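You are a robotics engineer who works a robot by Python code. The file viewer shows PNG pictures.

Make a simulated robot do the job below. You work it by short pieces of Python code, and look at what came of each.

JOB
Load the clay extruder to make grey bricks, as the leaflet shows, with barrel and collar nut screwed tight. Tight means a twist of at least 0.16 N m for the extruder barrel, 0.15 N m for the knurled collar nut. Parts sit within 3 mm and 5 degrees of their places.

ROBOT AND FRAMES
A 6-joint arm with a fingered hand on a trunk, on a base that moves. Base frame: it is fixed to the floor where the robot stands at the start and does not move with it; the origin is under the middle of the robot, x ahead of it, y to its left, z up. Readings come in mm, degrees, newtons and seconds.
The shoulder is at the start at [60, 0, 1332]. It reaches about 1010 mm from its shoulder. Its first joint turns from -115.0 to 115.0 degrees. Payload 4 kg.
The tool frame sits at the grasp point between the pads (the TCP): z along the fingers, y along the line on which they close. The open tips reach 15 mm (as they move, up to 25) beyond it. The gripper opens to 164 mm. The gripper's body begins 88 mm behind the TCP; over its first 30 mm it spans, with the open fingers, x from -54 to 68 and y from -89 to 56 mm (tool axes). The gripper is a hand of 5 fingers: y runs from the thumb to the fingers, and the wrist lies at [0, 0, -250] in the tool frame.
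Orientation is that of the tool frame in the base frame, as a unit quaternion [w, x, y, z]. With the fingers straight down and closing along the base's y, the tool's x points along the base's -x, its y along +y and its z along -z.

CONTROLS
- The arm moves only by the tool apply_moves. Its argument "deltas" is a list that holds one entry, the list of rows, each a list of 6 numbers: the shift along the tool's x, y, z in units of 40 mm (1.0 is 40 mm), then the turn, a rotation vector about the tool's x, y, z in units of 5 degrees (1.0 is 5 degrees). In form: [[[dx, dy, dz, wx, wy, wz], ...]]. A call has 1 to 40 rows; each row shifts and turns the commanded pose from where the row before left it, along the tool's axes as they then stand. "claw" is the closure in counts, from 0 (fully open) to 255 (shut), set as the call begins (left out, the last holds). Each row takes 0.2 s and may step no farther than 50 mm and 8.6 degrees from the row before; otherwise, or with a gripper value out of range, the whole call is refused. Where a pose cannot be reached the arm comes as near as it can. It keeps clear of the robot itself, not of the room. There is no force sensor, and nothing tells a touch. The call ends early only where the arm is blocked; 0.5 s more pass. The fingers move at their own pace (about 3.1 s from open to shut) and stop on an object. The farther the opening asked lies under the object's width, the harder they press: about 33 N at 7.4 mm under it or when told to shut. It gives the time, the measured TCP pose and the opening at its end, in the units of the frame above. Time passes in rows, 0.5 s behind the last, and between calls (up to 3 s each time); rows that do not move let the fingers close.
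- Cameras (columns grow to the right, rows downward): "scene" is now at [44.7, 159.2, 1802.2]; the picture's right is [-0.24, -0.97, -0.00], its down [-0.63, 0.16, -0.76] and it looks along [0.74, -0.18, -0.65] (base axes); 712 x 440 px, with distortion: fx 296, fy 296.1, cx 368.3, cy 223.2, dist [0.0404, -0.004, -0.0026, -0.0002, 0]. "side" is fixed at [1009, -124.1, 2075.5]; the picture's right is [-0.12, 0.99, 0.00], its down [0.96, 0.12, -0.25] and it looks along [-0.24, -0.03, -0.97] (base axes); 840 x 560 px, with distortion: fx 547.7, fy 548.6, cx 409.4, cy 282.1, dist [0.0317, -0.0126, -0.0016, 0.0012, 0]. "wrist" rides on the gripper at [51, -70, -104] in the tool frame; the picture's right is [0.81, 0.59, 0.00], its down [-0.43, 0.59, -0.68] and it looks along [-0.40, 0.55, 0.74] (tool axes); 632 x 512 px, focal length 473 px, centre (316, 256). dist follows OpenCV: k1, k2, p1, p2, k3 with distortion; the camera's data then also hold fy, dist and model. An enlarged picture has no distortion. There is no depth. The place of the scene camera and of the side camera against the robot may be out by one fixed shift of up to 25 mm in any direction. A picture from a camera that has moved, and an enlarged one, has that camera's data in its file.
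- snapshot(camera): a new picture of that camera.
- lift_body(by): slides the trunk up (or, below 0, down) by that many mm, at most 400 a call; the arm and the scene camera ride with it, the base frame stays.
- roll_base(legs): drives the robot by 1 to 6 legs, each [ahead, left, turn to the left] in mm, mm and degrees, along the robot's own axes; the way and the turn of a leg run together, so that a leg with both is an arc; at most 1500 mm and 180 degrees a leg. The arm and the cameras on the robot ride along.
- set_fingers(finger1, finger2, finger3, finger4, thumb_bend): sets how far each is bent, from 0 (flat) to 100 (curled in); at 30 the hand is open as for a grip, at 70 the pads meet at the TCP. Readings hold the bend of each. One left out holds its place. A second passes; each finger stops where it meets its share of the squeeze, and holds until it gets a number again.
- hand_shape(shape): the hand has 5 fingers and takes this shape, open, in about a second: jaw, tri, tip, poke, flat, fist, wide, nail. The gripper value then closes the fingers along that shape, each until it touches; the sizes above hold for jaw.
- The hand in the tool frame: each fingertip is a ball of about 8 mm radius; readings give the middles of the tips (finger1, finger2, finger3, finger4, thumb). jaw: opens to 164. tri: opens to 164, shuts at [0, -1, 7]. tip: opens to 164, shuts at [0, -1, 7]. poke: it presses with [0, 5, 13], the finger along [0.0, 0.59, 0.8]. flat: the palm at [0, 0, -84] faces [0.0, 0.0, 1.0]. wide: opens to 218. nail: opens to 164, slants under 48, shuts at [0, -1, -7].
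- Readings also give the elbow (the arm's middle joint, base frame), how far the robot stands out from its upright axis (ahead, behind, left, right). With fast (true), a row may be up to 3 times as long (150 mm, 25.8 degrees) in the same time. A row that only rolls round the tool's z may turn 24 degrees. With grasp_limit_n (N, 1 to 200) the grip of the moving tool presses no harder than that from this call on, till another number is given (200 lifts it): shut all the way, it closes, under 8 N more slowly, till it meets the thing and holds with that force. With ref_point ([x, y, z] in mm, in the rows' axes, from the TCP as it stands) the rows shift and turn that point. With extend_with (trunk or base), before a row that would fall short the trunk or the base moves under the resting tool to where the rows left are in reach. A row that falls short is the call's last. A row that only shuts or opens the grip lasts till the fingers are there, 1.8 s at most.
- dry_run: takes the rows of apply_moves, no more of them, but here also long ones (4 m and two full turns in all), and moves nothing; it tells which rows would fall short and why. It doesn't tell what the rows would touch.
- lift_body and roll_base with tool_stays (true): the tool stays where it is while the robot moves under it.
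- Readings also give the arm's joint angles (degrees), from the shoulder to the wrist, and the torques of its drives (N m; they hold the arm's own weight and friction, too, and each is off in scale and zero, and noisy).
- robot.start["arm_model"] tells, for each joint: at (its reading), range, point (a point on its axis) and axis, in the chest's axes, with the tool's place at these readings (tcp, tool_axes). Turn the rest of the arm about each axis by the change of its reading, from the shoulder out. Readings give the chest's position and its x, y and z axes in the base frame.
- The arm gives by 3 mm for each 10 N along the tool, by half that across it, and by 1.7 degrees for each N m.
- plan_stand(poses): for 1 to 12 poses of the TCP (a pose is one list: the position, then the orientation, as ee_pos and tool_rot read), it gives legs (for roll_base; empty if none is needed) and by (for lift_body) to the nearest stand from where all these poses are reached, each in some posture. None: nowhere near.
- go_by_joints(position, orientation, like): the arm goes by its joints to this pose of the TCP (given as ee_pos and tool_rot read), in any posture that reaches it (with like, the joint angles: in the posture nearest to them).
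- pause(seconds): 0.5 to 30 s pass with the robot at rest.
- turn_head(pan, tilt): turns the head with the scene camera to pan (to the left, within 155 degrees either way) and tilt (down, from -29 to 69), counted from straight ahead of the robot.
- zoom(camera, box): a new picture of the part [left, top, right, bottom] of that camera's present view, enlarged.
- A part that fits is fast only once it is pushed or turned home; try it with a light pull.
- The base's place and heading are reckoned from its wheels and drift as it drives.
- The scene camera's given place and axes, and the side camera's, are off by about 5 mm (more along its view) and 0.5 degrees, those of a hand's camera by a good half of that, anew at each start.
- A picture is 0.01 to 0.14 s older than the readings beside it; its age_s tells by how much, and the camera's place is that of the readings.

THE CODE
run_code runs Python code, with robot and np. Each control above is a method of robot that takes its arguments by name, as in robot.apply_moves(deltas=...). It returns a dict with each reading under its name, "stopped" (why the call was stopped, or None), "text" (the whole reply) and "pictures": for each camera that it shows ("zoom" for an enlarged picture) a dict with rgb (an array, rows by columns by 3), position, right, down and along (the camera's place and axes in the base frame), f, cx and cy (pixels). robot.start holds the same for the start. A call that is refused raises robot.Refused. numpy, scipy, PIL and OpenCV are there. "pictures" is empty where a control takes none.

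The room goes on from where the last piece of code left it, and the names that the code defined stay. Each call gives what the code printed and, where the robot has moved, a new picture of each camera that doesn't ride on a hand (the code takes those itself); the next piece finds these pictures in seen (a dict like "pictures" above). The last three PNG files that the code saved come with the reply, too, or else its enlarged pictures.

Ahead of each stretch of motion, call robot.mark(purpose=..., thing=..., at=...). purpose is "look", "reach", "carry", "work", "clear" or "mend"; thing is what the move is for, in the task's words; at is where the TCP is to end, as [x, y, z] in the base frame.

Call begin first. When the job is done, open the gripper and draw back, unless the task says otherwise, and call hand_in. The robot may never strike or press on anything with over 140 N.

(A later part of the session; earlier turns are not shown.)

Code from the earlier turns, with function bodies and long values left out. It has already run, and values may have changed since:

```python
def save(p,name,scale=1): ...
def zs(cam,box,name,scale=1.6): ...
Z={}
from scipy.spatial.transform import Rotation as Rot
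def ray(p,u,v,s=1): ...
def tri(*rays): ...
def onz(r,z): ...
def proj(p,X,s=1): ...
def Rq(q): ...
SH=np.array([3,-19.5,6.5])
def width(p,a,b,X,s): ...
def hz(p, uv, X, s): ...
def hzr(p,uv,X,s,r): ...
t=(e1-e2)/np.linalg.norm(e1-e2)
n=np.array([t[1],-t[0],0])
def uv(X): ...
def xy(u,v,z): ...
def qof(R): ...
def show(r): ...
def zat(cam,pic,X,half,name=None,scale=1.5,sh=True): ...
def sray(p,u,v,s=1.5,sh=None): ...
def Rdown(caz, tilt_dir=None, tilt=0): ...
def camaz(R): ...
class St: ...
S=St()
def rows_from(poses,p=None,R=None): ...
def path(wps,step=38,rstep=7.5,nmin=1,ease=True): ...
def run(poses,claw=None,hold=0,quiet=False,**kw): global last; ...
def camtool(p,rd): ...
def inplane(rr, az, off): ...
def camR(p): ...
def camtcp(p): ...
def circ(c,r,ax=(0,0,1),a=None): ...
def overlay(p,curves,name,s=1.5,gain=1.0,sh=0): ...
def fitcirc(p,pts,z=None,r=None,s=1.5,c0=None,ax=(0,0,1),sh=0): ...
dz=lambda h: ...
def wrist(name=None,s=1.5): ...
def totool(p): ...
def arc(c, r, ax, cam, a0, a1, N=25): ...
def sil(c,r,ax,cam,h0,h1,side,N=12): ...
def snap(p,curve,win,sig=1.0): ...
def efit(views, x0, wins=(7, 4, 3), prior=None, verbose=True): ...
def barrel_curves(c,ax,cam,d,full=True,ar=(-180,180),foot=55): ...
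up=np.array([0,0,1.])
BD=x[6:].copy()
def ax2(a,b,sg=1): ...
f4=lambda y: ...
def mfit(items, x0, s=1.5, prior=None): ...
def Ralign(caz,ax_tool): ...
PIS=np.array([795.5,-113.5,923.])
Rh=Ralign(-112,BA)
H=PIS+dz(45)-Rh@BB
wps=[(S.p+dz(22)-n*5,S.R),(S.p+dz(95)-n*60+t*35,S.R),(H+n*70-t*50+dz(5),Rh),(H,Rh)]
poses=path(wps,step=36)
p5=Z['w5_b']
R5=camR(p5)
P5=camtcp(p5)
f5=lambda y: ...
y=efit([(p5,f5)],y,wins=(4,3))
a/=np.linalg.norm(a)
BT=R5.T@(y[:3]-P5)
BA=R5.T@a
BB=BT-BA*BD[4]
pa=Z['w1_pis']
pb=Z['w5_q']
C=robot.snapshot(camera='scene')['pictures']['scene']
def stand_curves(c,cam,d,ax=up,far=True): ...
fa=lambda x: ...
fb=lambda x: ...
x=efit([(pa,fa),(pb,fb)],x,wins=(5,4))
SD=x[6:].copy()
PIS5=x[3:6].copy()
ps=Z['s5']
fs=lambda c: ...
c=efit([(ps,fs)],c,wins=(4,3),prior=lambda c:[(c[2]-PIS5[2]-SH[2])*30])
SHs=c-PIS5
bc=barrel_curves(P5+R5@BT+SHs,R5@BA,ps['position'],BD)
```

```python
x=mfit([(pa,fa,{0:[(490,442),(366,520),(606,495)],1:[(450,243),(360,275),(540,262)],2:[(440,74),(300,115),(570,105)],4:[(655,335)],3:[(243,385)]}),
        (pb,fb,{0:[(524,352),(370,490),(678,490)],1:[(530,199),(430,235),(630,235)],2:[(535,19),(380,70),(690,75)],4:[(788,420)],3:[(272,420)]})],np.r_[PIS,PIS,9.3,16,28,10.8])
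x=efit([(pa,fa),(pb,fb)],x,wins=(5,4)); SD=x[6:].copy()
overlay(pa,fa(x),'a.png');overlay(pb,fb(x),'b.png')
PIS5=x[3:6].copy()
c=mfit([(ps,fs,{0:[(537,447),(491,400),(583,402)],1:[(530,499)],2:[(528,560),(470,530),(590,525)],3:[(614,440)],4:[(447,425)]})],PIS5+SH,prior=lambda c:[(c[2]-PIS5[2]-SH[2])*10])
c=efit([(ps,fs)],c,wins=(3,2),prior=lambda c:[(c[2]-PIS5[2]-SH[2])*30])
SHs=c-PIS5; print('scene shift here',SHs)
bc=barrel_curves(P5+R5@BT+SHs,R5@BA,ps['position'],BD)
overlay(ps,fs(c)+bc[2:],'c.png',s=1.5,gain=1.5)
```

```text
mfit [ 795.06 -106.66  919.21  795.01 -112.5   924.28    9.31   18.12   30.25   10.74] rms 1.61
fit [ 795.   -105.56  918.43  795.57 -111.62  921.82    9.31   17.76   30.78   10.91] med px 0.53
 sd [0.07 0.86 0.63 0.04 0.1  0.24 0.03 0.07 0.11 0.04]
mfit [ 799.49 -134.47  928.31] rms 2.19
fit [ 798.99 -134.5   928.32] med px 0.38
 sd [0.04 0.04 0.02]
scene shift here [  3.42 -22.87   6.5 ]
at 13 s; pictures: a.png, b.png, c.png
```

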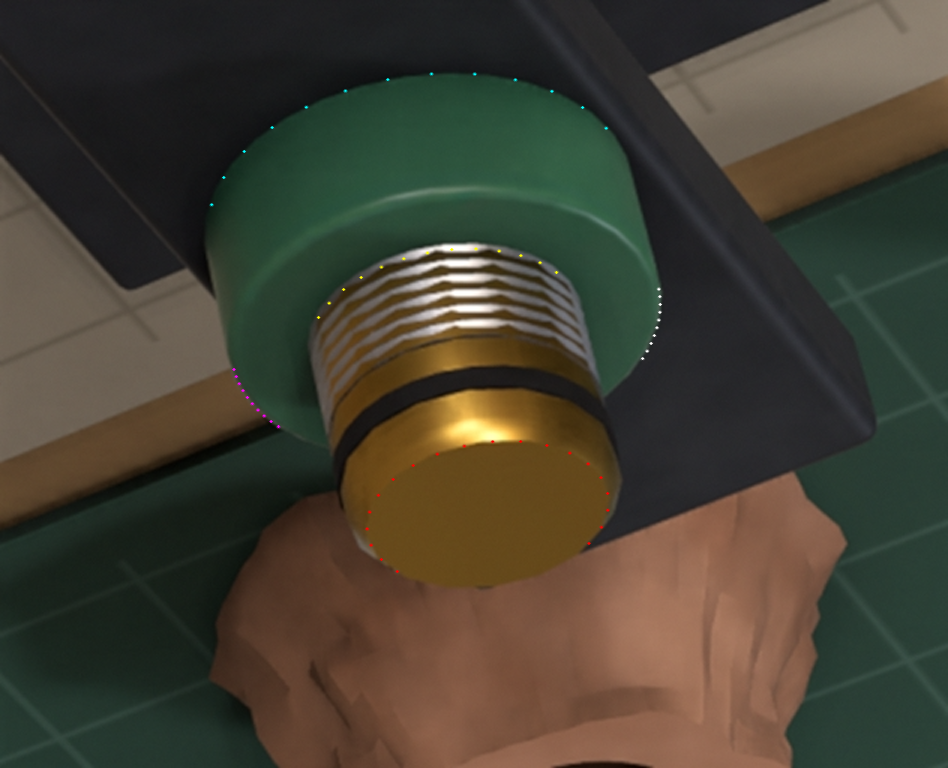

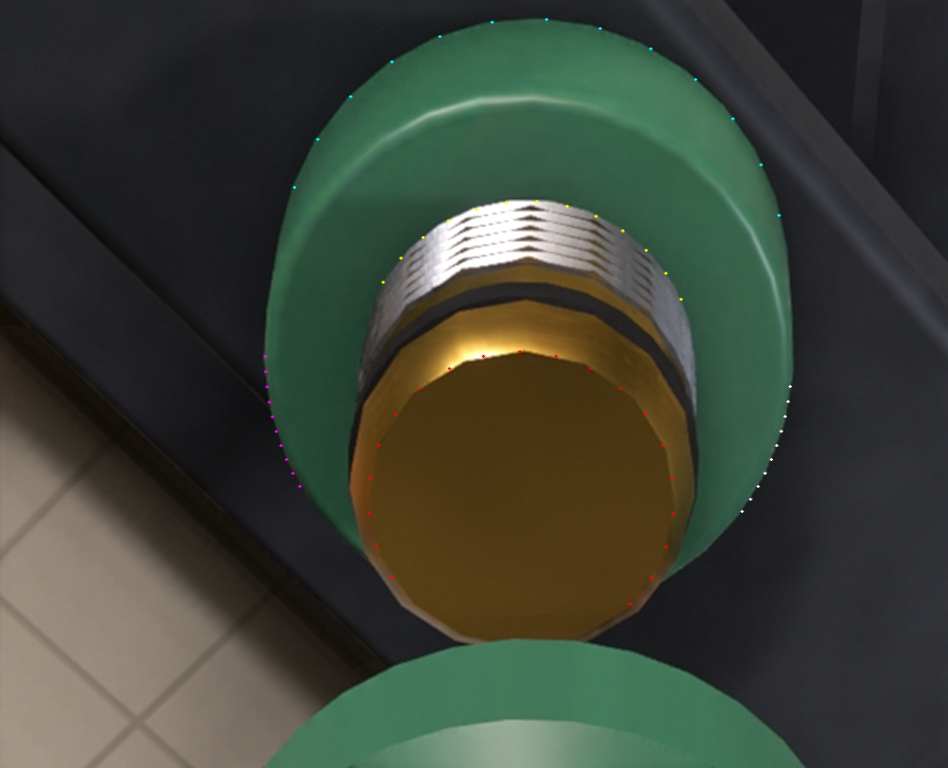

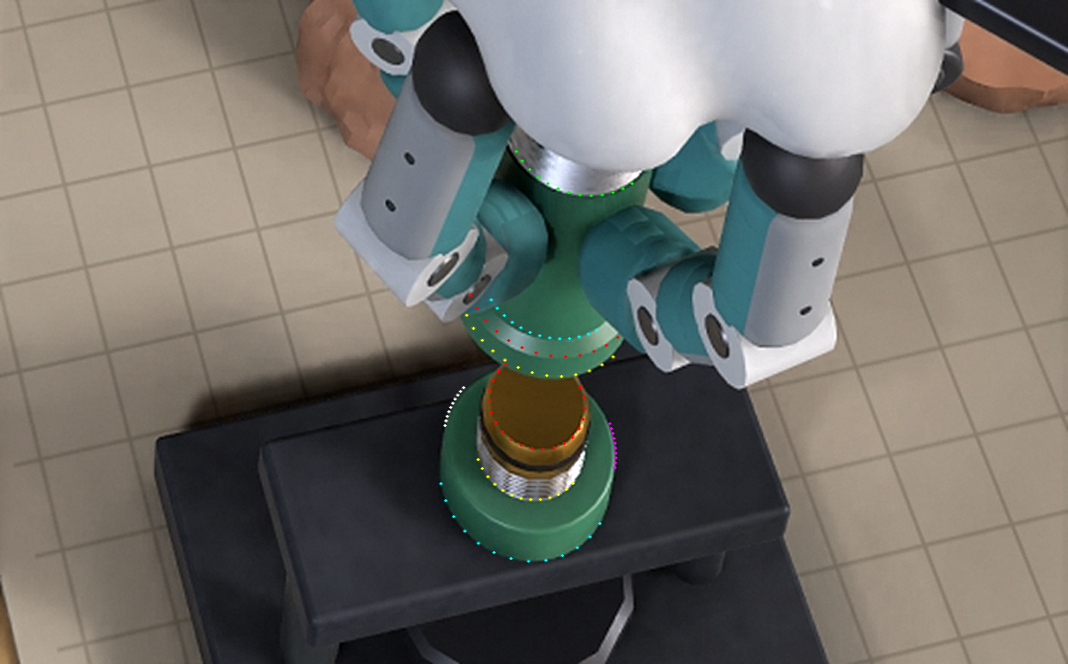

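```python
def target(P,R,pt_tool,ax_tool,goal,goal_ax=up):
    a=R@ax_tool; w=np.cross(a,goal_ax); s_=np.linalg.norm(w)
    dR=Rot.from_rotvec(w/max(s_,1e-9)*np.arcsin(s_)).as_matrix(); Rd=dR@R; Pd=goal-Rd@pt_tool
    return S.p+(Pd-P),dR@S.R
q,Q=target(P5,R5,BB,BA,PIS5+dz(4))
r=run(path([(q,Q)],step=12))
Z['w6']=wrist()
p6=zs('wrist',[200,10,440,330],'a.png',1.5); R6=camR(p6);P6=camtcp(p6)
f6=lambda y:barrel_curves(y[:3],ax2(y[3],y[4]),p6['position'],BD)
a=R6@BA
y=efit([(p6,f6)],[*(P6+R6@BT),a[0]*57.3,a[1]*57.3],wins=(5,3,3))
a=ax2(y[3],y[4]); a/=np.linalg.norm(a)
BT=R6.T@(y[:3]-P6); BA=R6.T@a; BB=BT-BA*BD[4]; print('in tool: top',BT,'axis',BA*57.3,'bottom',BB,'world bottom',P6+R6@BB)
p6q=zs('wrist',[250,30,390,145],'b.png',1.5)
overlay(p6q,stand_curves(PIS5,p6q['position'],SD)+f6(y)[3:],'b.png')
C=robot.snapshot(camera='scene')['pictures']['scene']
s6=zat('scene',C,PIS+[0,0,10],25)
overlay(s6,stand_curves(PIS5+SHs,s6['position'],SD)[1:3]+barrel_curves(P6+R6@BT+SHs,R6@BA,s6['position'],BD)[2:],'c.png',gain=1.5)
```

```text
rows 5 stopped None t 14.5 pos [ 793.9 -116.9  982.2] err [-3.95  0.05 -1.27] roterr [-0.08 -0.24 -0.06] gap 21.9
  q [5.6, 31.0, 0.0, 134.2, 10.3, 11.3, -96.5] tau [0.74, -23.03, -0.33, -2.79, 0.14, -0.23, -0.06]
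  tips [[18.1, -5.8, 6.8], [12.6, 16.6, 6.3], [-12.4, 16.5, 6.7], [-18.5, -4.5, 6.8], [-0.2, -17.8, 7.2]] bend [65.0, 64.0, 64.0, 65.0, 65.0]
  camtcp [ 795.31 -116.16  982.89] -cmd [-2.54  0.8  -0.57] rot [-0.14 -0.28 -0.23]
fit [ 794.97 -112.88  998.25   -0.27   -0.33] med px 0.25
 sd [0.04 0.08 0.09 0.05 0.05]
in tool: top [ -1.36   3.81 -15.18] axis [ -3.05   1.81 -57.19] bottom [ 2.59  1.47 58.82] world bottom [ 795.33 -112.46  924.12]
at 14 s; pictures: scene, side, a.png, b.png, c.png
```

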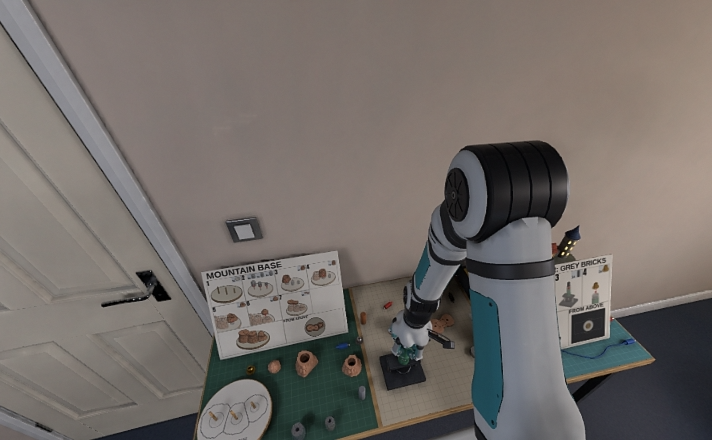

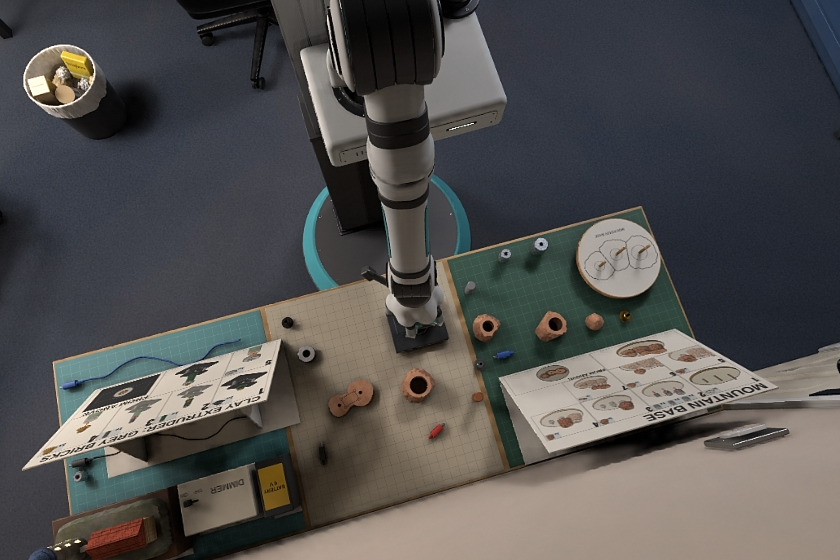

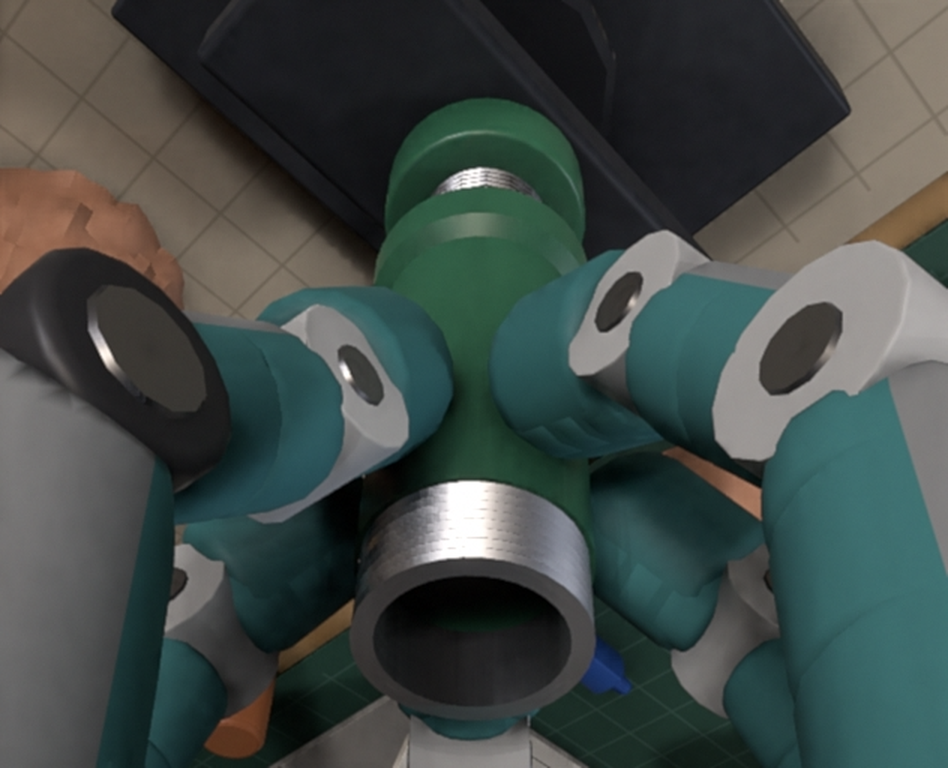

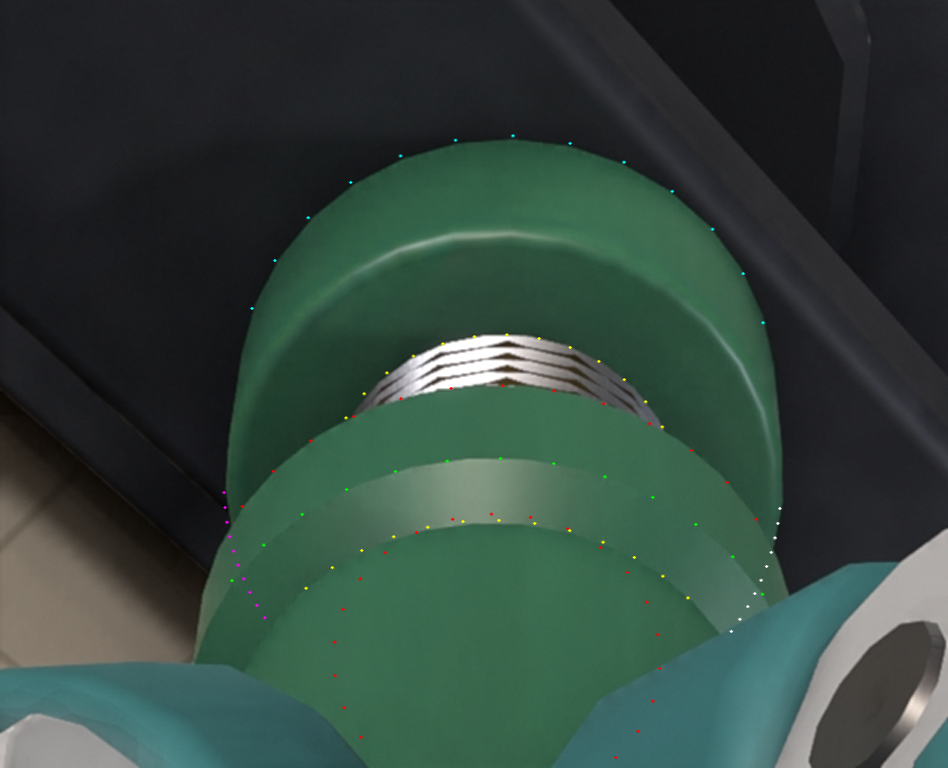

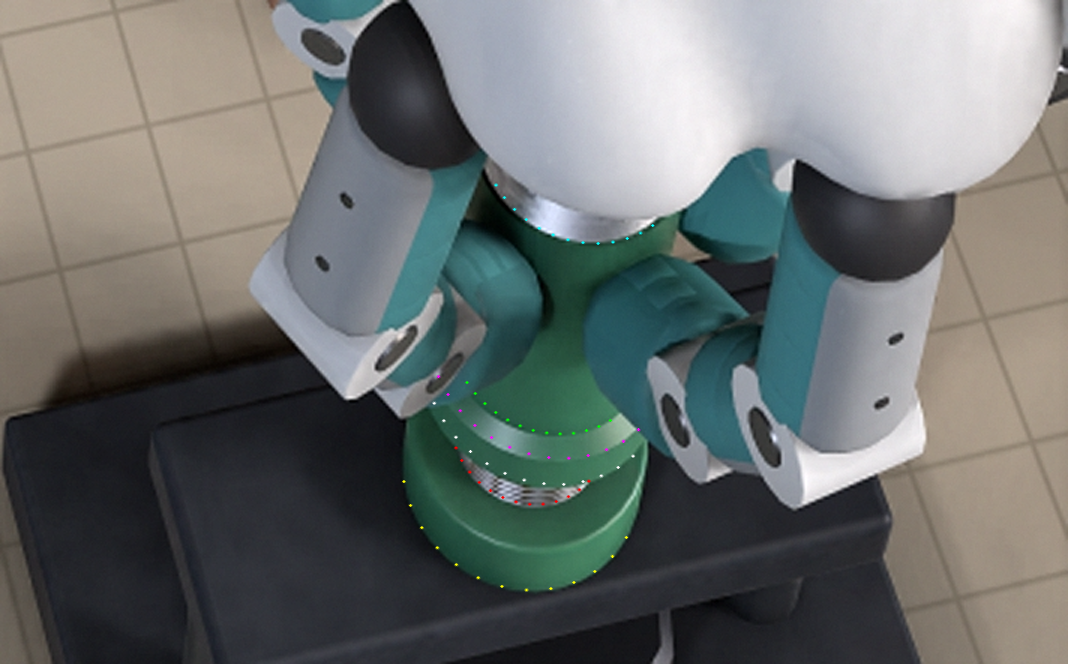

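```python
PIS6=np.array([795.4,-111.4,921.8])
q1,Q=target(P6,R6,BB,BA,PIS6+dz(0.5))
poses=[(q1,Q),(q1-dz(3),Q),(q1-dz(6),Q),(q1-dz(9),Q),(q1-dz(11),Q)]
r=run(poses)
def look_barrel(names=('a.png','b.png','c.png'),box2=[250,30,390,145]):
    global BT,BA,BB,Pm,Rm
    p=zs('wrist',[200,10,440,330],names[0],1.5); Rm=camR(p);Pm=camtcp(p); print('camtcp',Pm,'-cmd',Pm-S.p,'rot',np.degrees(Rot.from_matrix(Rm@S.R.T).as_rotvec()))
    f=lambda y:barrel_curves(y[:3],ax2(y[3],y[4]),p['position'],BD)
    a=Rm@BA
    y=efit([(p,f)],[*(Pm+Rm@BT),a[0]*57.3,a[1]*57.3],wins=(8,5,3,3))
    a=ax2(y[3],y[4]); a/=np.linalg.norm(a)
    BT=Rm.T@(y[:3]-Pm); BA=Rm.T@a; BB=BT-BA*BD[4]; print('in tool: top',BT,'axis',BA*57.3,'bottom',BB,'world bottom',Pm+Rm@BB)
    overlay(p,f(y),names[0])
    pq=zs('wrist',box2,names[1],1.5)
    overlay(pq,stand_curves(PIS6,pq['position'],SD)[2:3]+f(y)[3:],names[1])
    s=zat('scene',C,PIS+[0,0,10],25)
    overlay(s,stand_curves(PIS5+SHs,s['position'],SD)[1:3]+barrel_curves(Pm+Rm@BT+SHs,Rm@BA,s['position'],BD)[2:],names[2],gain=1.5)
look_barrel()
```

```text
rows 5 stopped None t 15.7 pos [ 792.9 -115.3  970.4] err [-5.31  0.26 -0.27] roterr [ 0.08 -0.09 -0.06] gap 22.1
  q [5.3, 33.3, 0.0, 133.1, 10.7, 10.5, -96.6] tau [0.66, -22.98, -0.41, -2.59, 0.17, -0.14, -0.08]
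  tips [[18.3, -4.1, 6.3], [12.6, 16.6, 6.3], [-12.4, 16.5, 6.7], [-18.5, -4.5, 6.8], [-0.2, -17.8, 7.2]] bend [65.0, 64.0, 64.0, 65.0, 65.0]
camtcp [ 795.11 -115.23  971.29] -cmd [-3.1   0.33  0.62] rot [ 0.01 -0.03 -0.18]
fit [ 794.9  -111.46  986.71    0.19    0.65] med px 0.25
 sd [0.04 0.08 0.09 0.05 0.05]
in tool: top [ -1.47   4.25 -15.23] axis [ -3.17   2.61 -57.15] bottom [ 2.64  0.88 58.72] world bottom [ 794.66 -112.3   912.58]
at 16 s; pictures: scene, side, a.png, b.png, c.png
```

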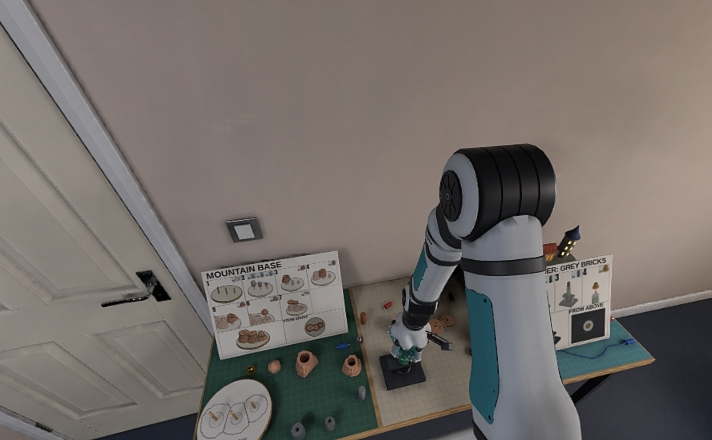

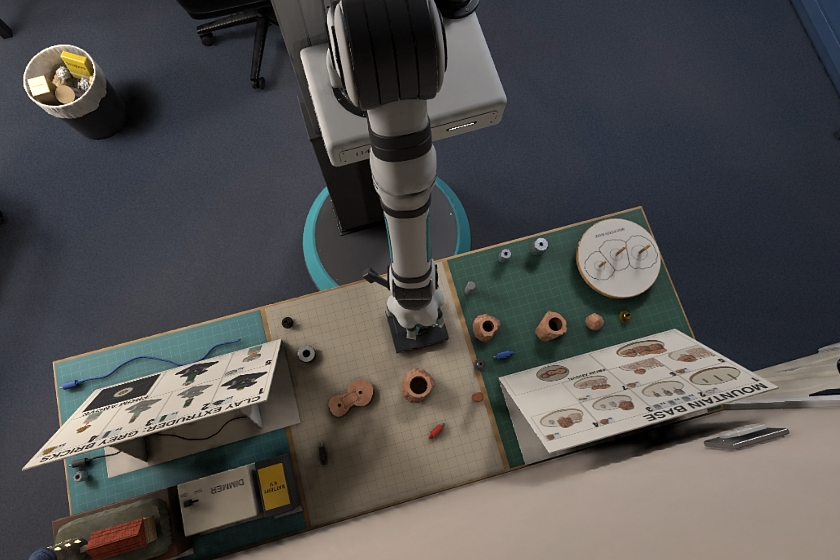

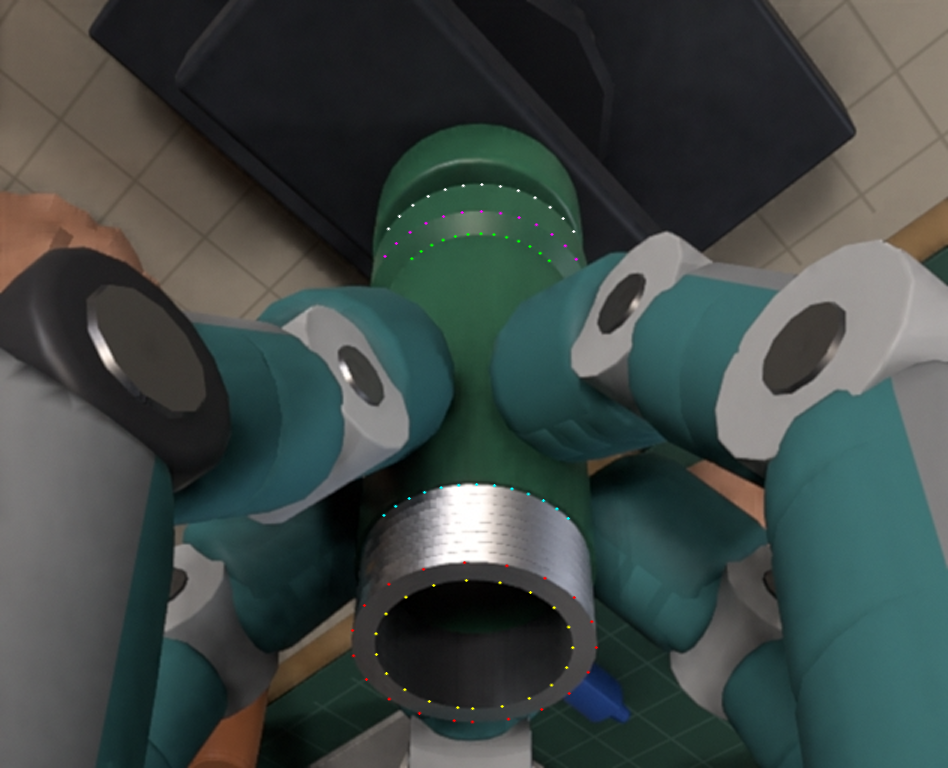

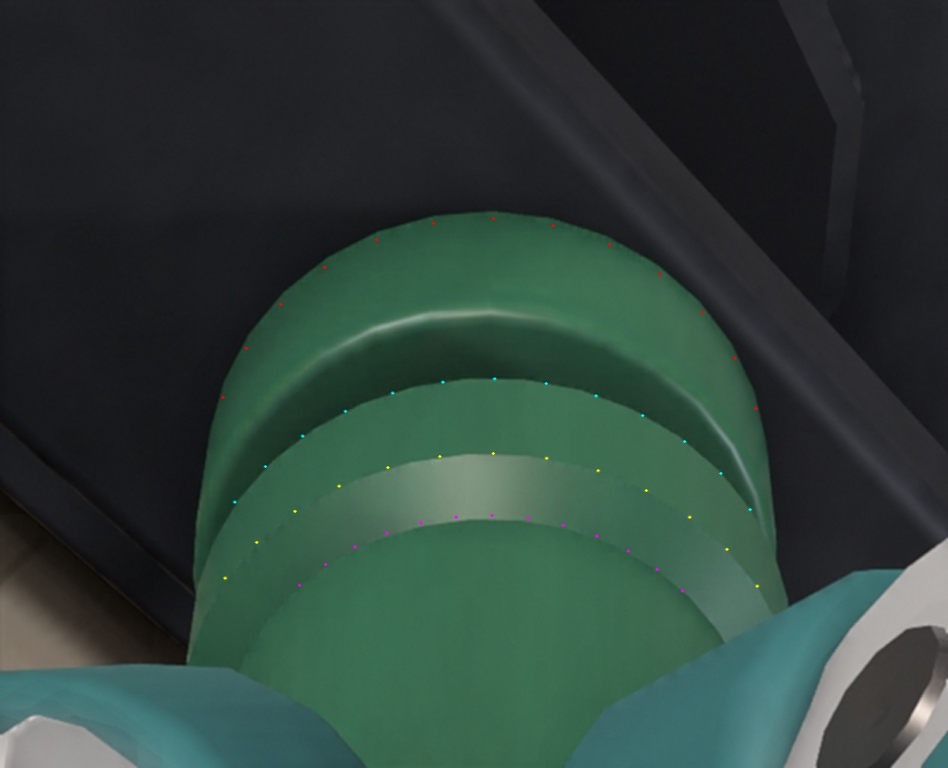

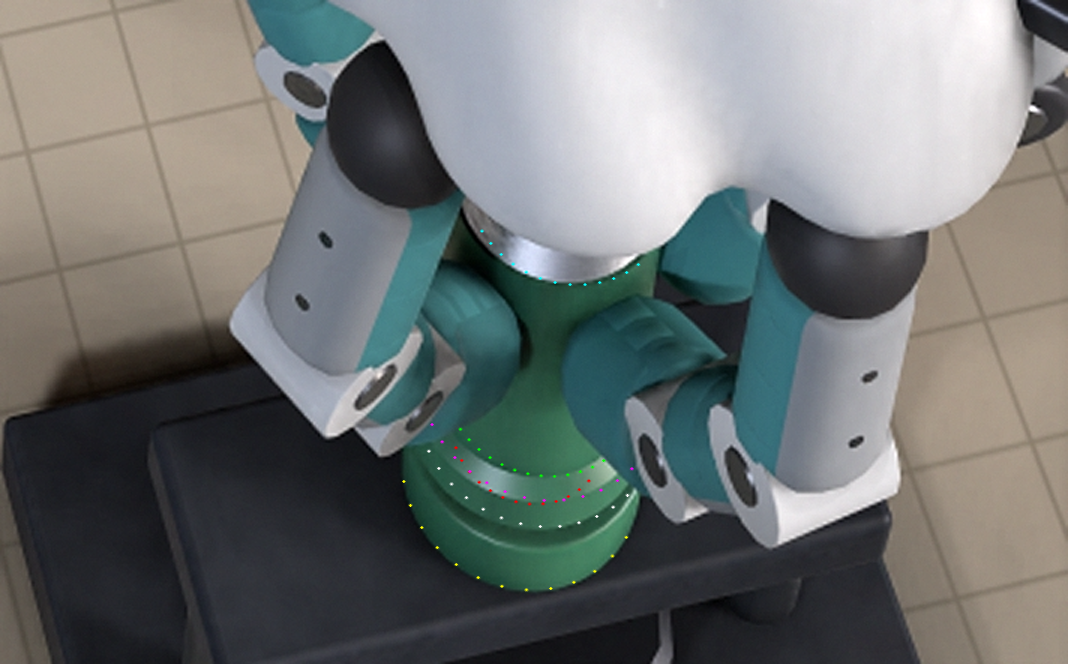

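```python
q=S.p+np.array([-0.2,-0.4,0])
r=run([(q-dz(2),S.R),(q-dz(4),S.R)])
look_barrel()
```

```text
rows 2 stopped None t 16.4 pos [ 794.7 -117.2  970.2] err [-3.31 -1.24  3.53] roterr [ 0.31 -0.06 -0.05] gap 22.0
  q [5.4, 33.8, 0.0, 133.0, 11.4, 10.2, -97.4] tau [-0.75, -19.97, -0.49, -2.12, 0.12, 0.07, 0.01]
  tips [[18.3, -4.1, 6.3], [12.6, 16.6, 6.3], [-12.4, 16.5, 6.7], [-17.2, -5.8, 6.7], [-0.2, -17.8, 7.2]] bend [65.0, 64.0, 64.0, 65.0, 65.0]
camtcp [ 796.41 -115.73  968.54] -cmd [-1.59  0.23  1.87] rot [ 0.09 -0.1  -0.23]
fit [ 796.16 -112.29  984.32    0.      0.08] med px 0.25
 sd [0.04 0.08 0.09 0.05 0.05]
in tool: top [ -1.38   3.96 -15.59] axis [ -2.95   2.15 -57.18] bottom [ 2.44  1.18 58.39] world bottom [ 796.16 -112.41  910.18]
at 16 s; pictures: scene, side, a.png, b.png, c.png
```

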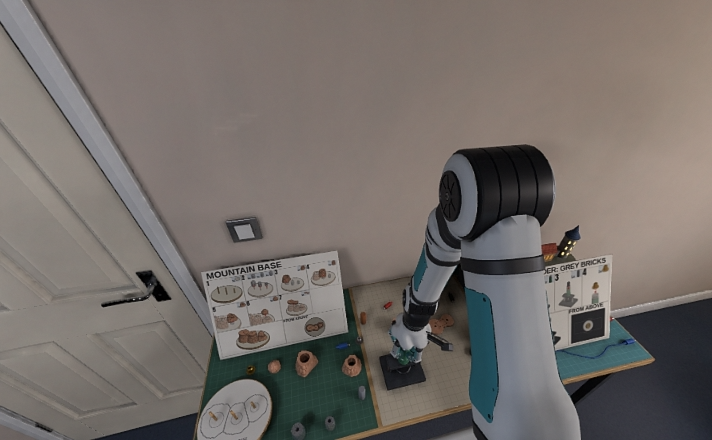

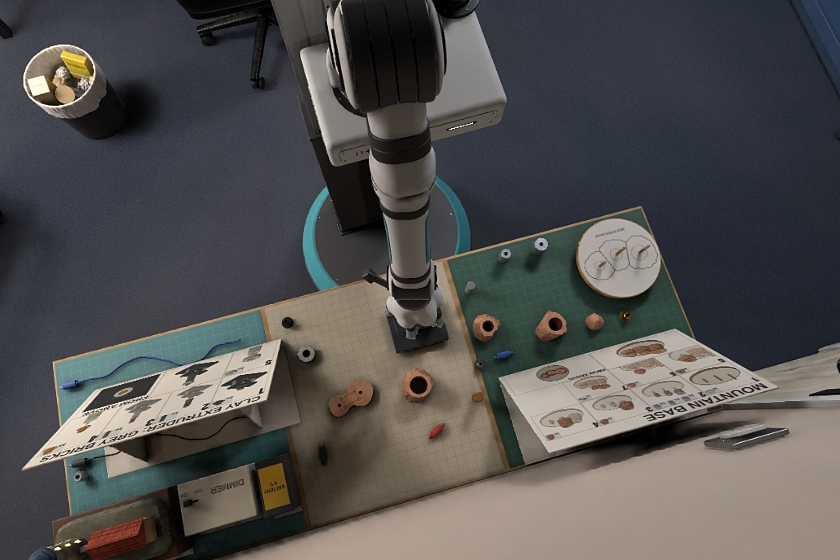

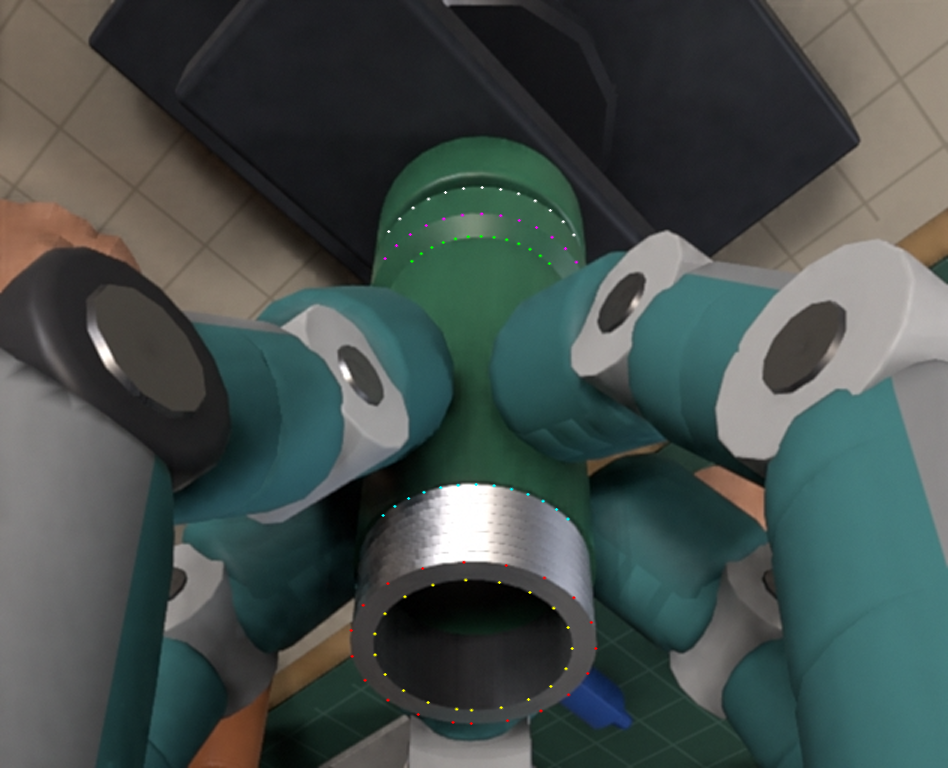

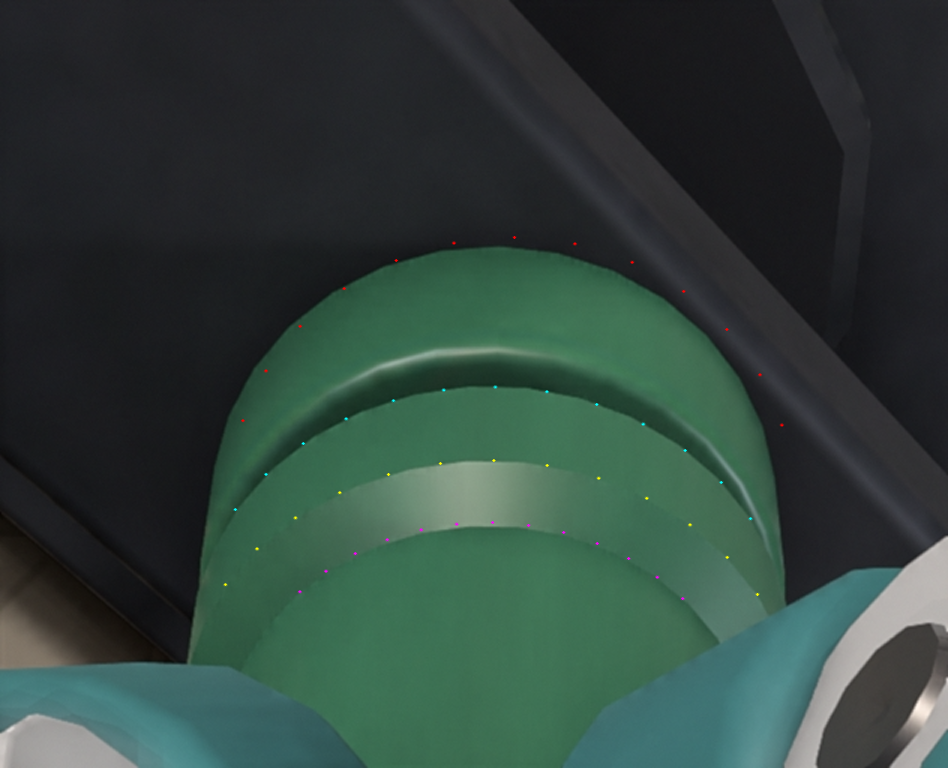

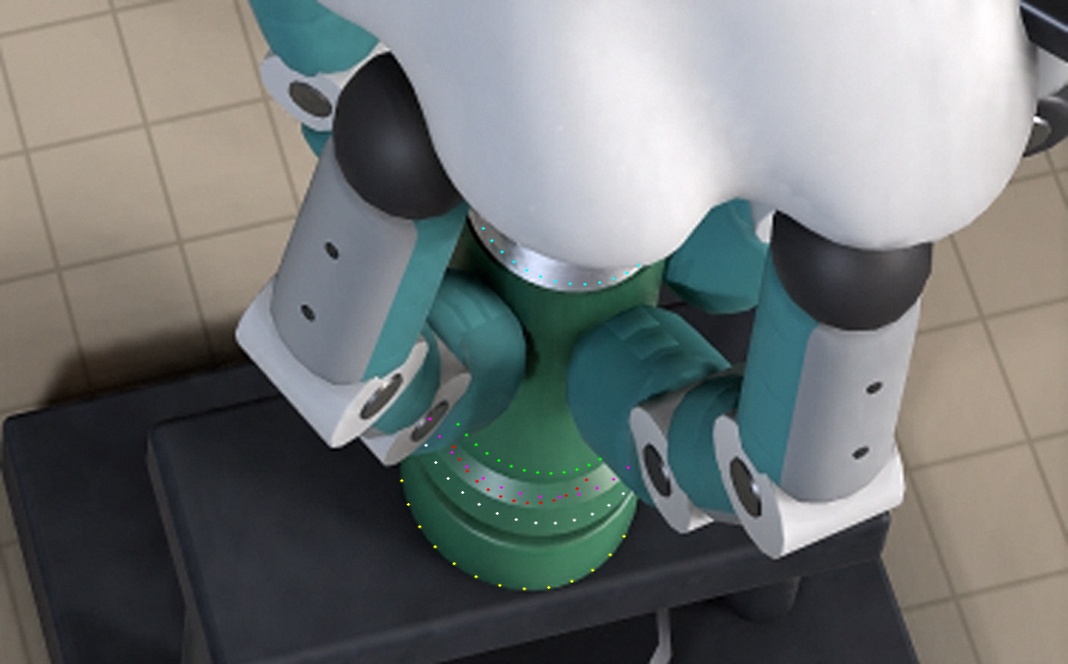

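```python
ringc=S.p+S.R@np.array([0,1.4,7.])
AX=ringc[:2].copy(); ZG=ringc[2]+7+1.5
print(AX,ZG,camaz(S.R))
def rollposes(p0,caz0,caz1,z1=None,step=23.5):
    N=int(np.ceil(abs(caz1-caz0)/step)); z1=p0[2] if z1 is None else z1
    return [(np.array([p0[0],p0[1],p0[2]+(z1-p0[2])*k/N]),Rdown(caz0+(caz1-caz0)*k/N)) for k in range(1,N+1)]
p0=np.r_[AX,ZG]
poses=[(S.p+dz(1),S.R),(S.p+dz(1.5),S.R),(p0,Rdown(-106))]+rollposes(p0,-106,-32)
robot.mark(purpose='work',thing='extruder barrel',at=[float(v) for v in p0-dz(5)])
r=run(poses,claw=192); S.caz=-32
def look_seat(names=('a.png','b.png'),guess=None):
    global Pm,Rm,BT,BA,GAP
    p=zs('wrist',[200,10,440,330],names[0],1.5); Rm=camR(p);Pm=camtcp(p); print('camtcp',Pm,'-cmd',Pm-S.p,'rot',np.degrees(Rot.from_matrix(Rm@S.R.T).as_rotvec()))
    def f(y):
        a=ax2(y[3],y[4]); a/=np.linalg.norm(a)
        c=y[:3]-a*BD[4]-up*(y[5]+SD[2]-SD[1])
        return barrel_curves(y[:3],a,p['position'],BD)+[arc(c,17,up,p['position'],-65,65)]
    y0=[*(Pm+Rm@(BT if guess is None else guess)),0,0,GAP]
    y=efit([(p,f)],y0,wins=(9,6,4,3,3)); overlay(p,f(y),names[0])
    BT=Rm.T@(y[:3]-Pm); GAP=y[5]; print('top in tool',BT,'tilt',y[3:5],'gap',GAP)
    s=robot.zoom(camera='scene',box=[379,335,429,366])['pictures']['zoom']; save(s,names[1],1.5)
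    return p,s
GAP=4.9
p7,s7=look_seat(guess=np.array([-0.2,1.7,-14.5]))
```

```text
[ 797.94 -114.28] 968.2315633953752 -111.9672407971763
rows 7 stopped None t 19.3 pos [ 795.  -114.   967.9] err [-2.94  0.28 -0.33] roterr [-0.25  0.07  0.3 ] gap 41.1
  q [3.8, 34.7, 0.0, 130.5, -0.4, 14.8, -164.6] tau [0.05, -24.62, -0.49, -2.6, 0.05, -0.19, 0.0]
  tips [[27.1, -9.3, 7.2], [16.7, 23.3, 5.9], [-17.6, 23.5, 7.2], [-26.6, -7.8, 5.9], [-0.1, -27.7, 6.6]] bend [60.0, 60.0, 60.0, 60.0, 60.0]
camtcp [ 795.85 -112.73  967.95] -cmd [-2.09  1.55 -0.28] rot [-0.23 -0.13  0.17]
fit [ 793.87 -113.05  984.64   -0.02   -0.07    3.52] med px 0.26
 sd [0.09 0.06 0.12 0.05 0.05 0.15]
top in tool [  0.24   1.96 -16.69] tilt [-0.02 -0.07] gap 3.5210257977264776
at 19 s; pictures: scene, side, a.png, b.png
```

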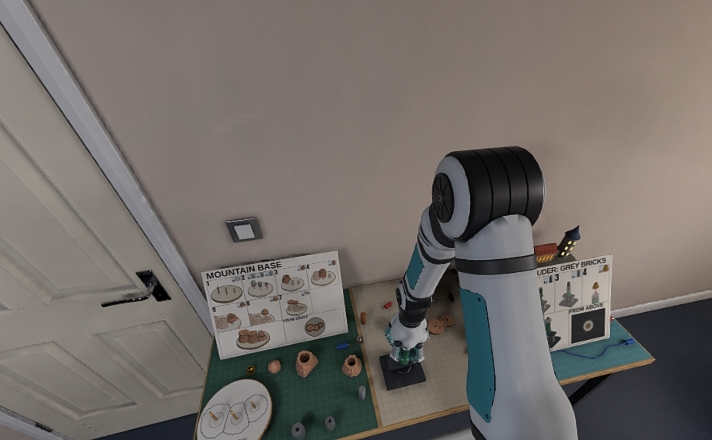

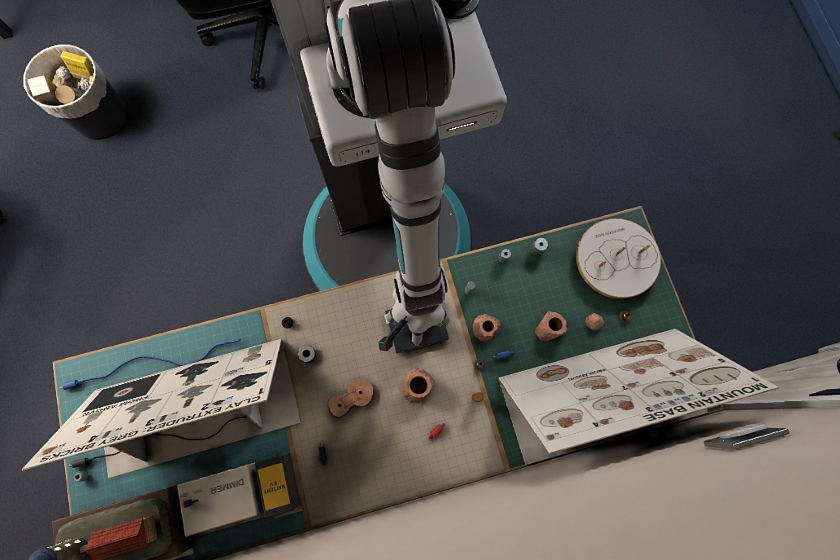

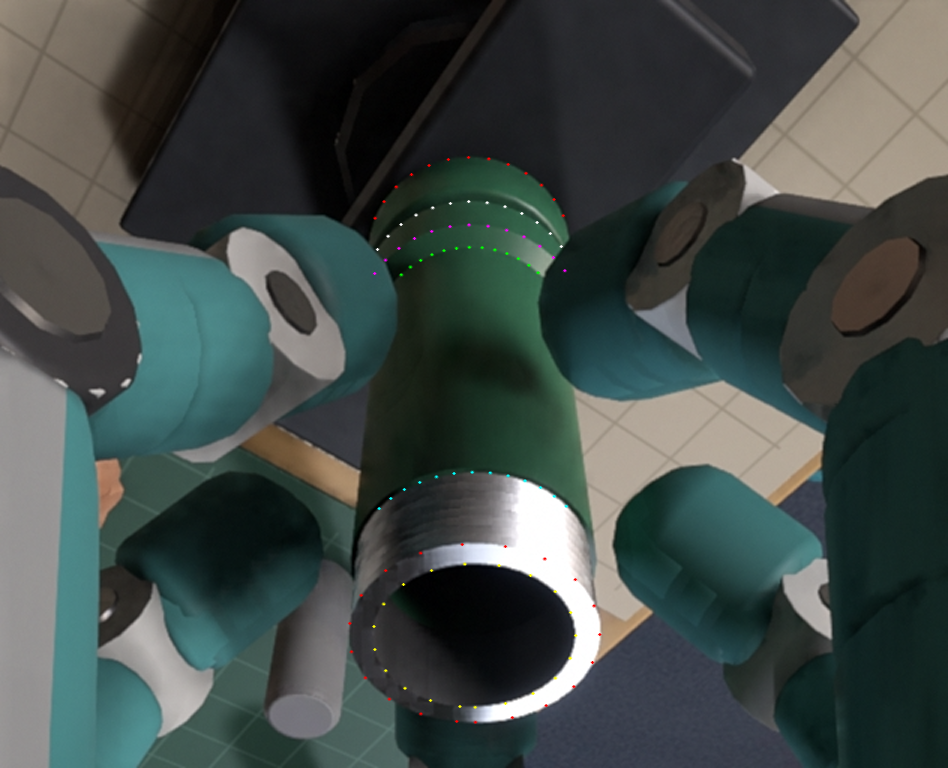

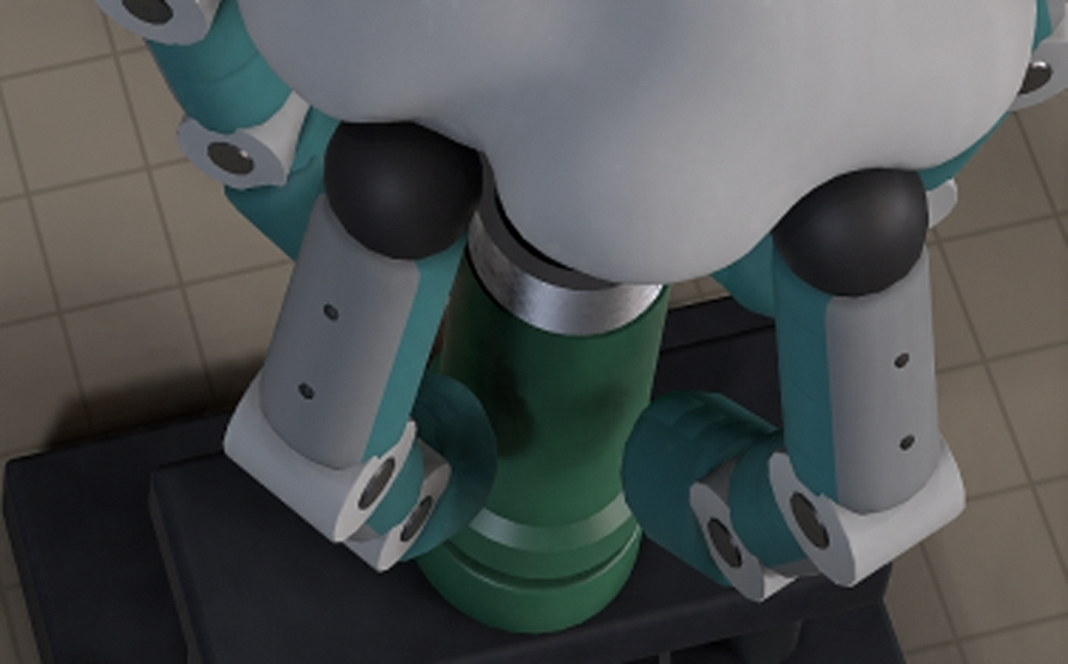

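```python
p0=S.p.copy()
poses=[(p0,S.R),(p0,S.R),(p0,S.R),(p0-dz(0.8),S.R)]+rollposes(p0-dz(0.8),-32,-176,z1=p0[2]-1.8,step=21)
r=run(poses,claw=255,grasp_limit_n=15); S.caz=-176
p8,s8=look_seat()
```

```text
rows 11 stopped None t 22.6 pos [ 794.8 -115.7  966.7] err [-3.14 -1.42  0.27] roterr [-0.3  -0.11 -0.39] gap 22.8
  q [3.7, 34.9, 0.0, 130.6, -0.8, 14.5, -19.4] tau [-0.23, -25.06, -0.36, -4.13, 0.27, -0.65, -0.04]
  tips [[17.8, -6.6, 6.6], [10.9, 15.8, 5.6], [-12.4, 15.2, 7.2], [-17.4, -7.4, 6.3], [-0.8, -19.5, 5.6]] bend [65.0, 64.0, 64.0, 65.0, 64.0]
camtcp [ 795.15 -114.43  965.29] -cmd [-2.79 -0.15 -1.14] rot [-0.21  0.06 -0.6 ]
fit [ 796.61 -113.45  982.29    0.06    0.11    3.04] med px 0.25
 sd [0.09 0.02 0.1  0.05 0.04 0.14]
top in tool [ -0.21   1.69 -17.  ] tilt [0.06 0.11] gap 3.036070689649169
at 23 s; pictures: scene, side, a.png, b.png
```

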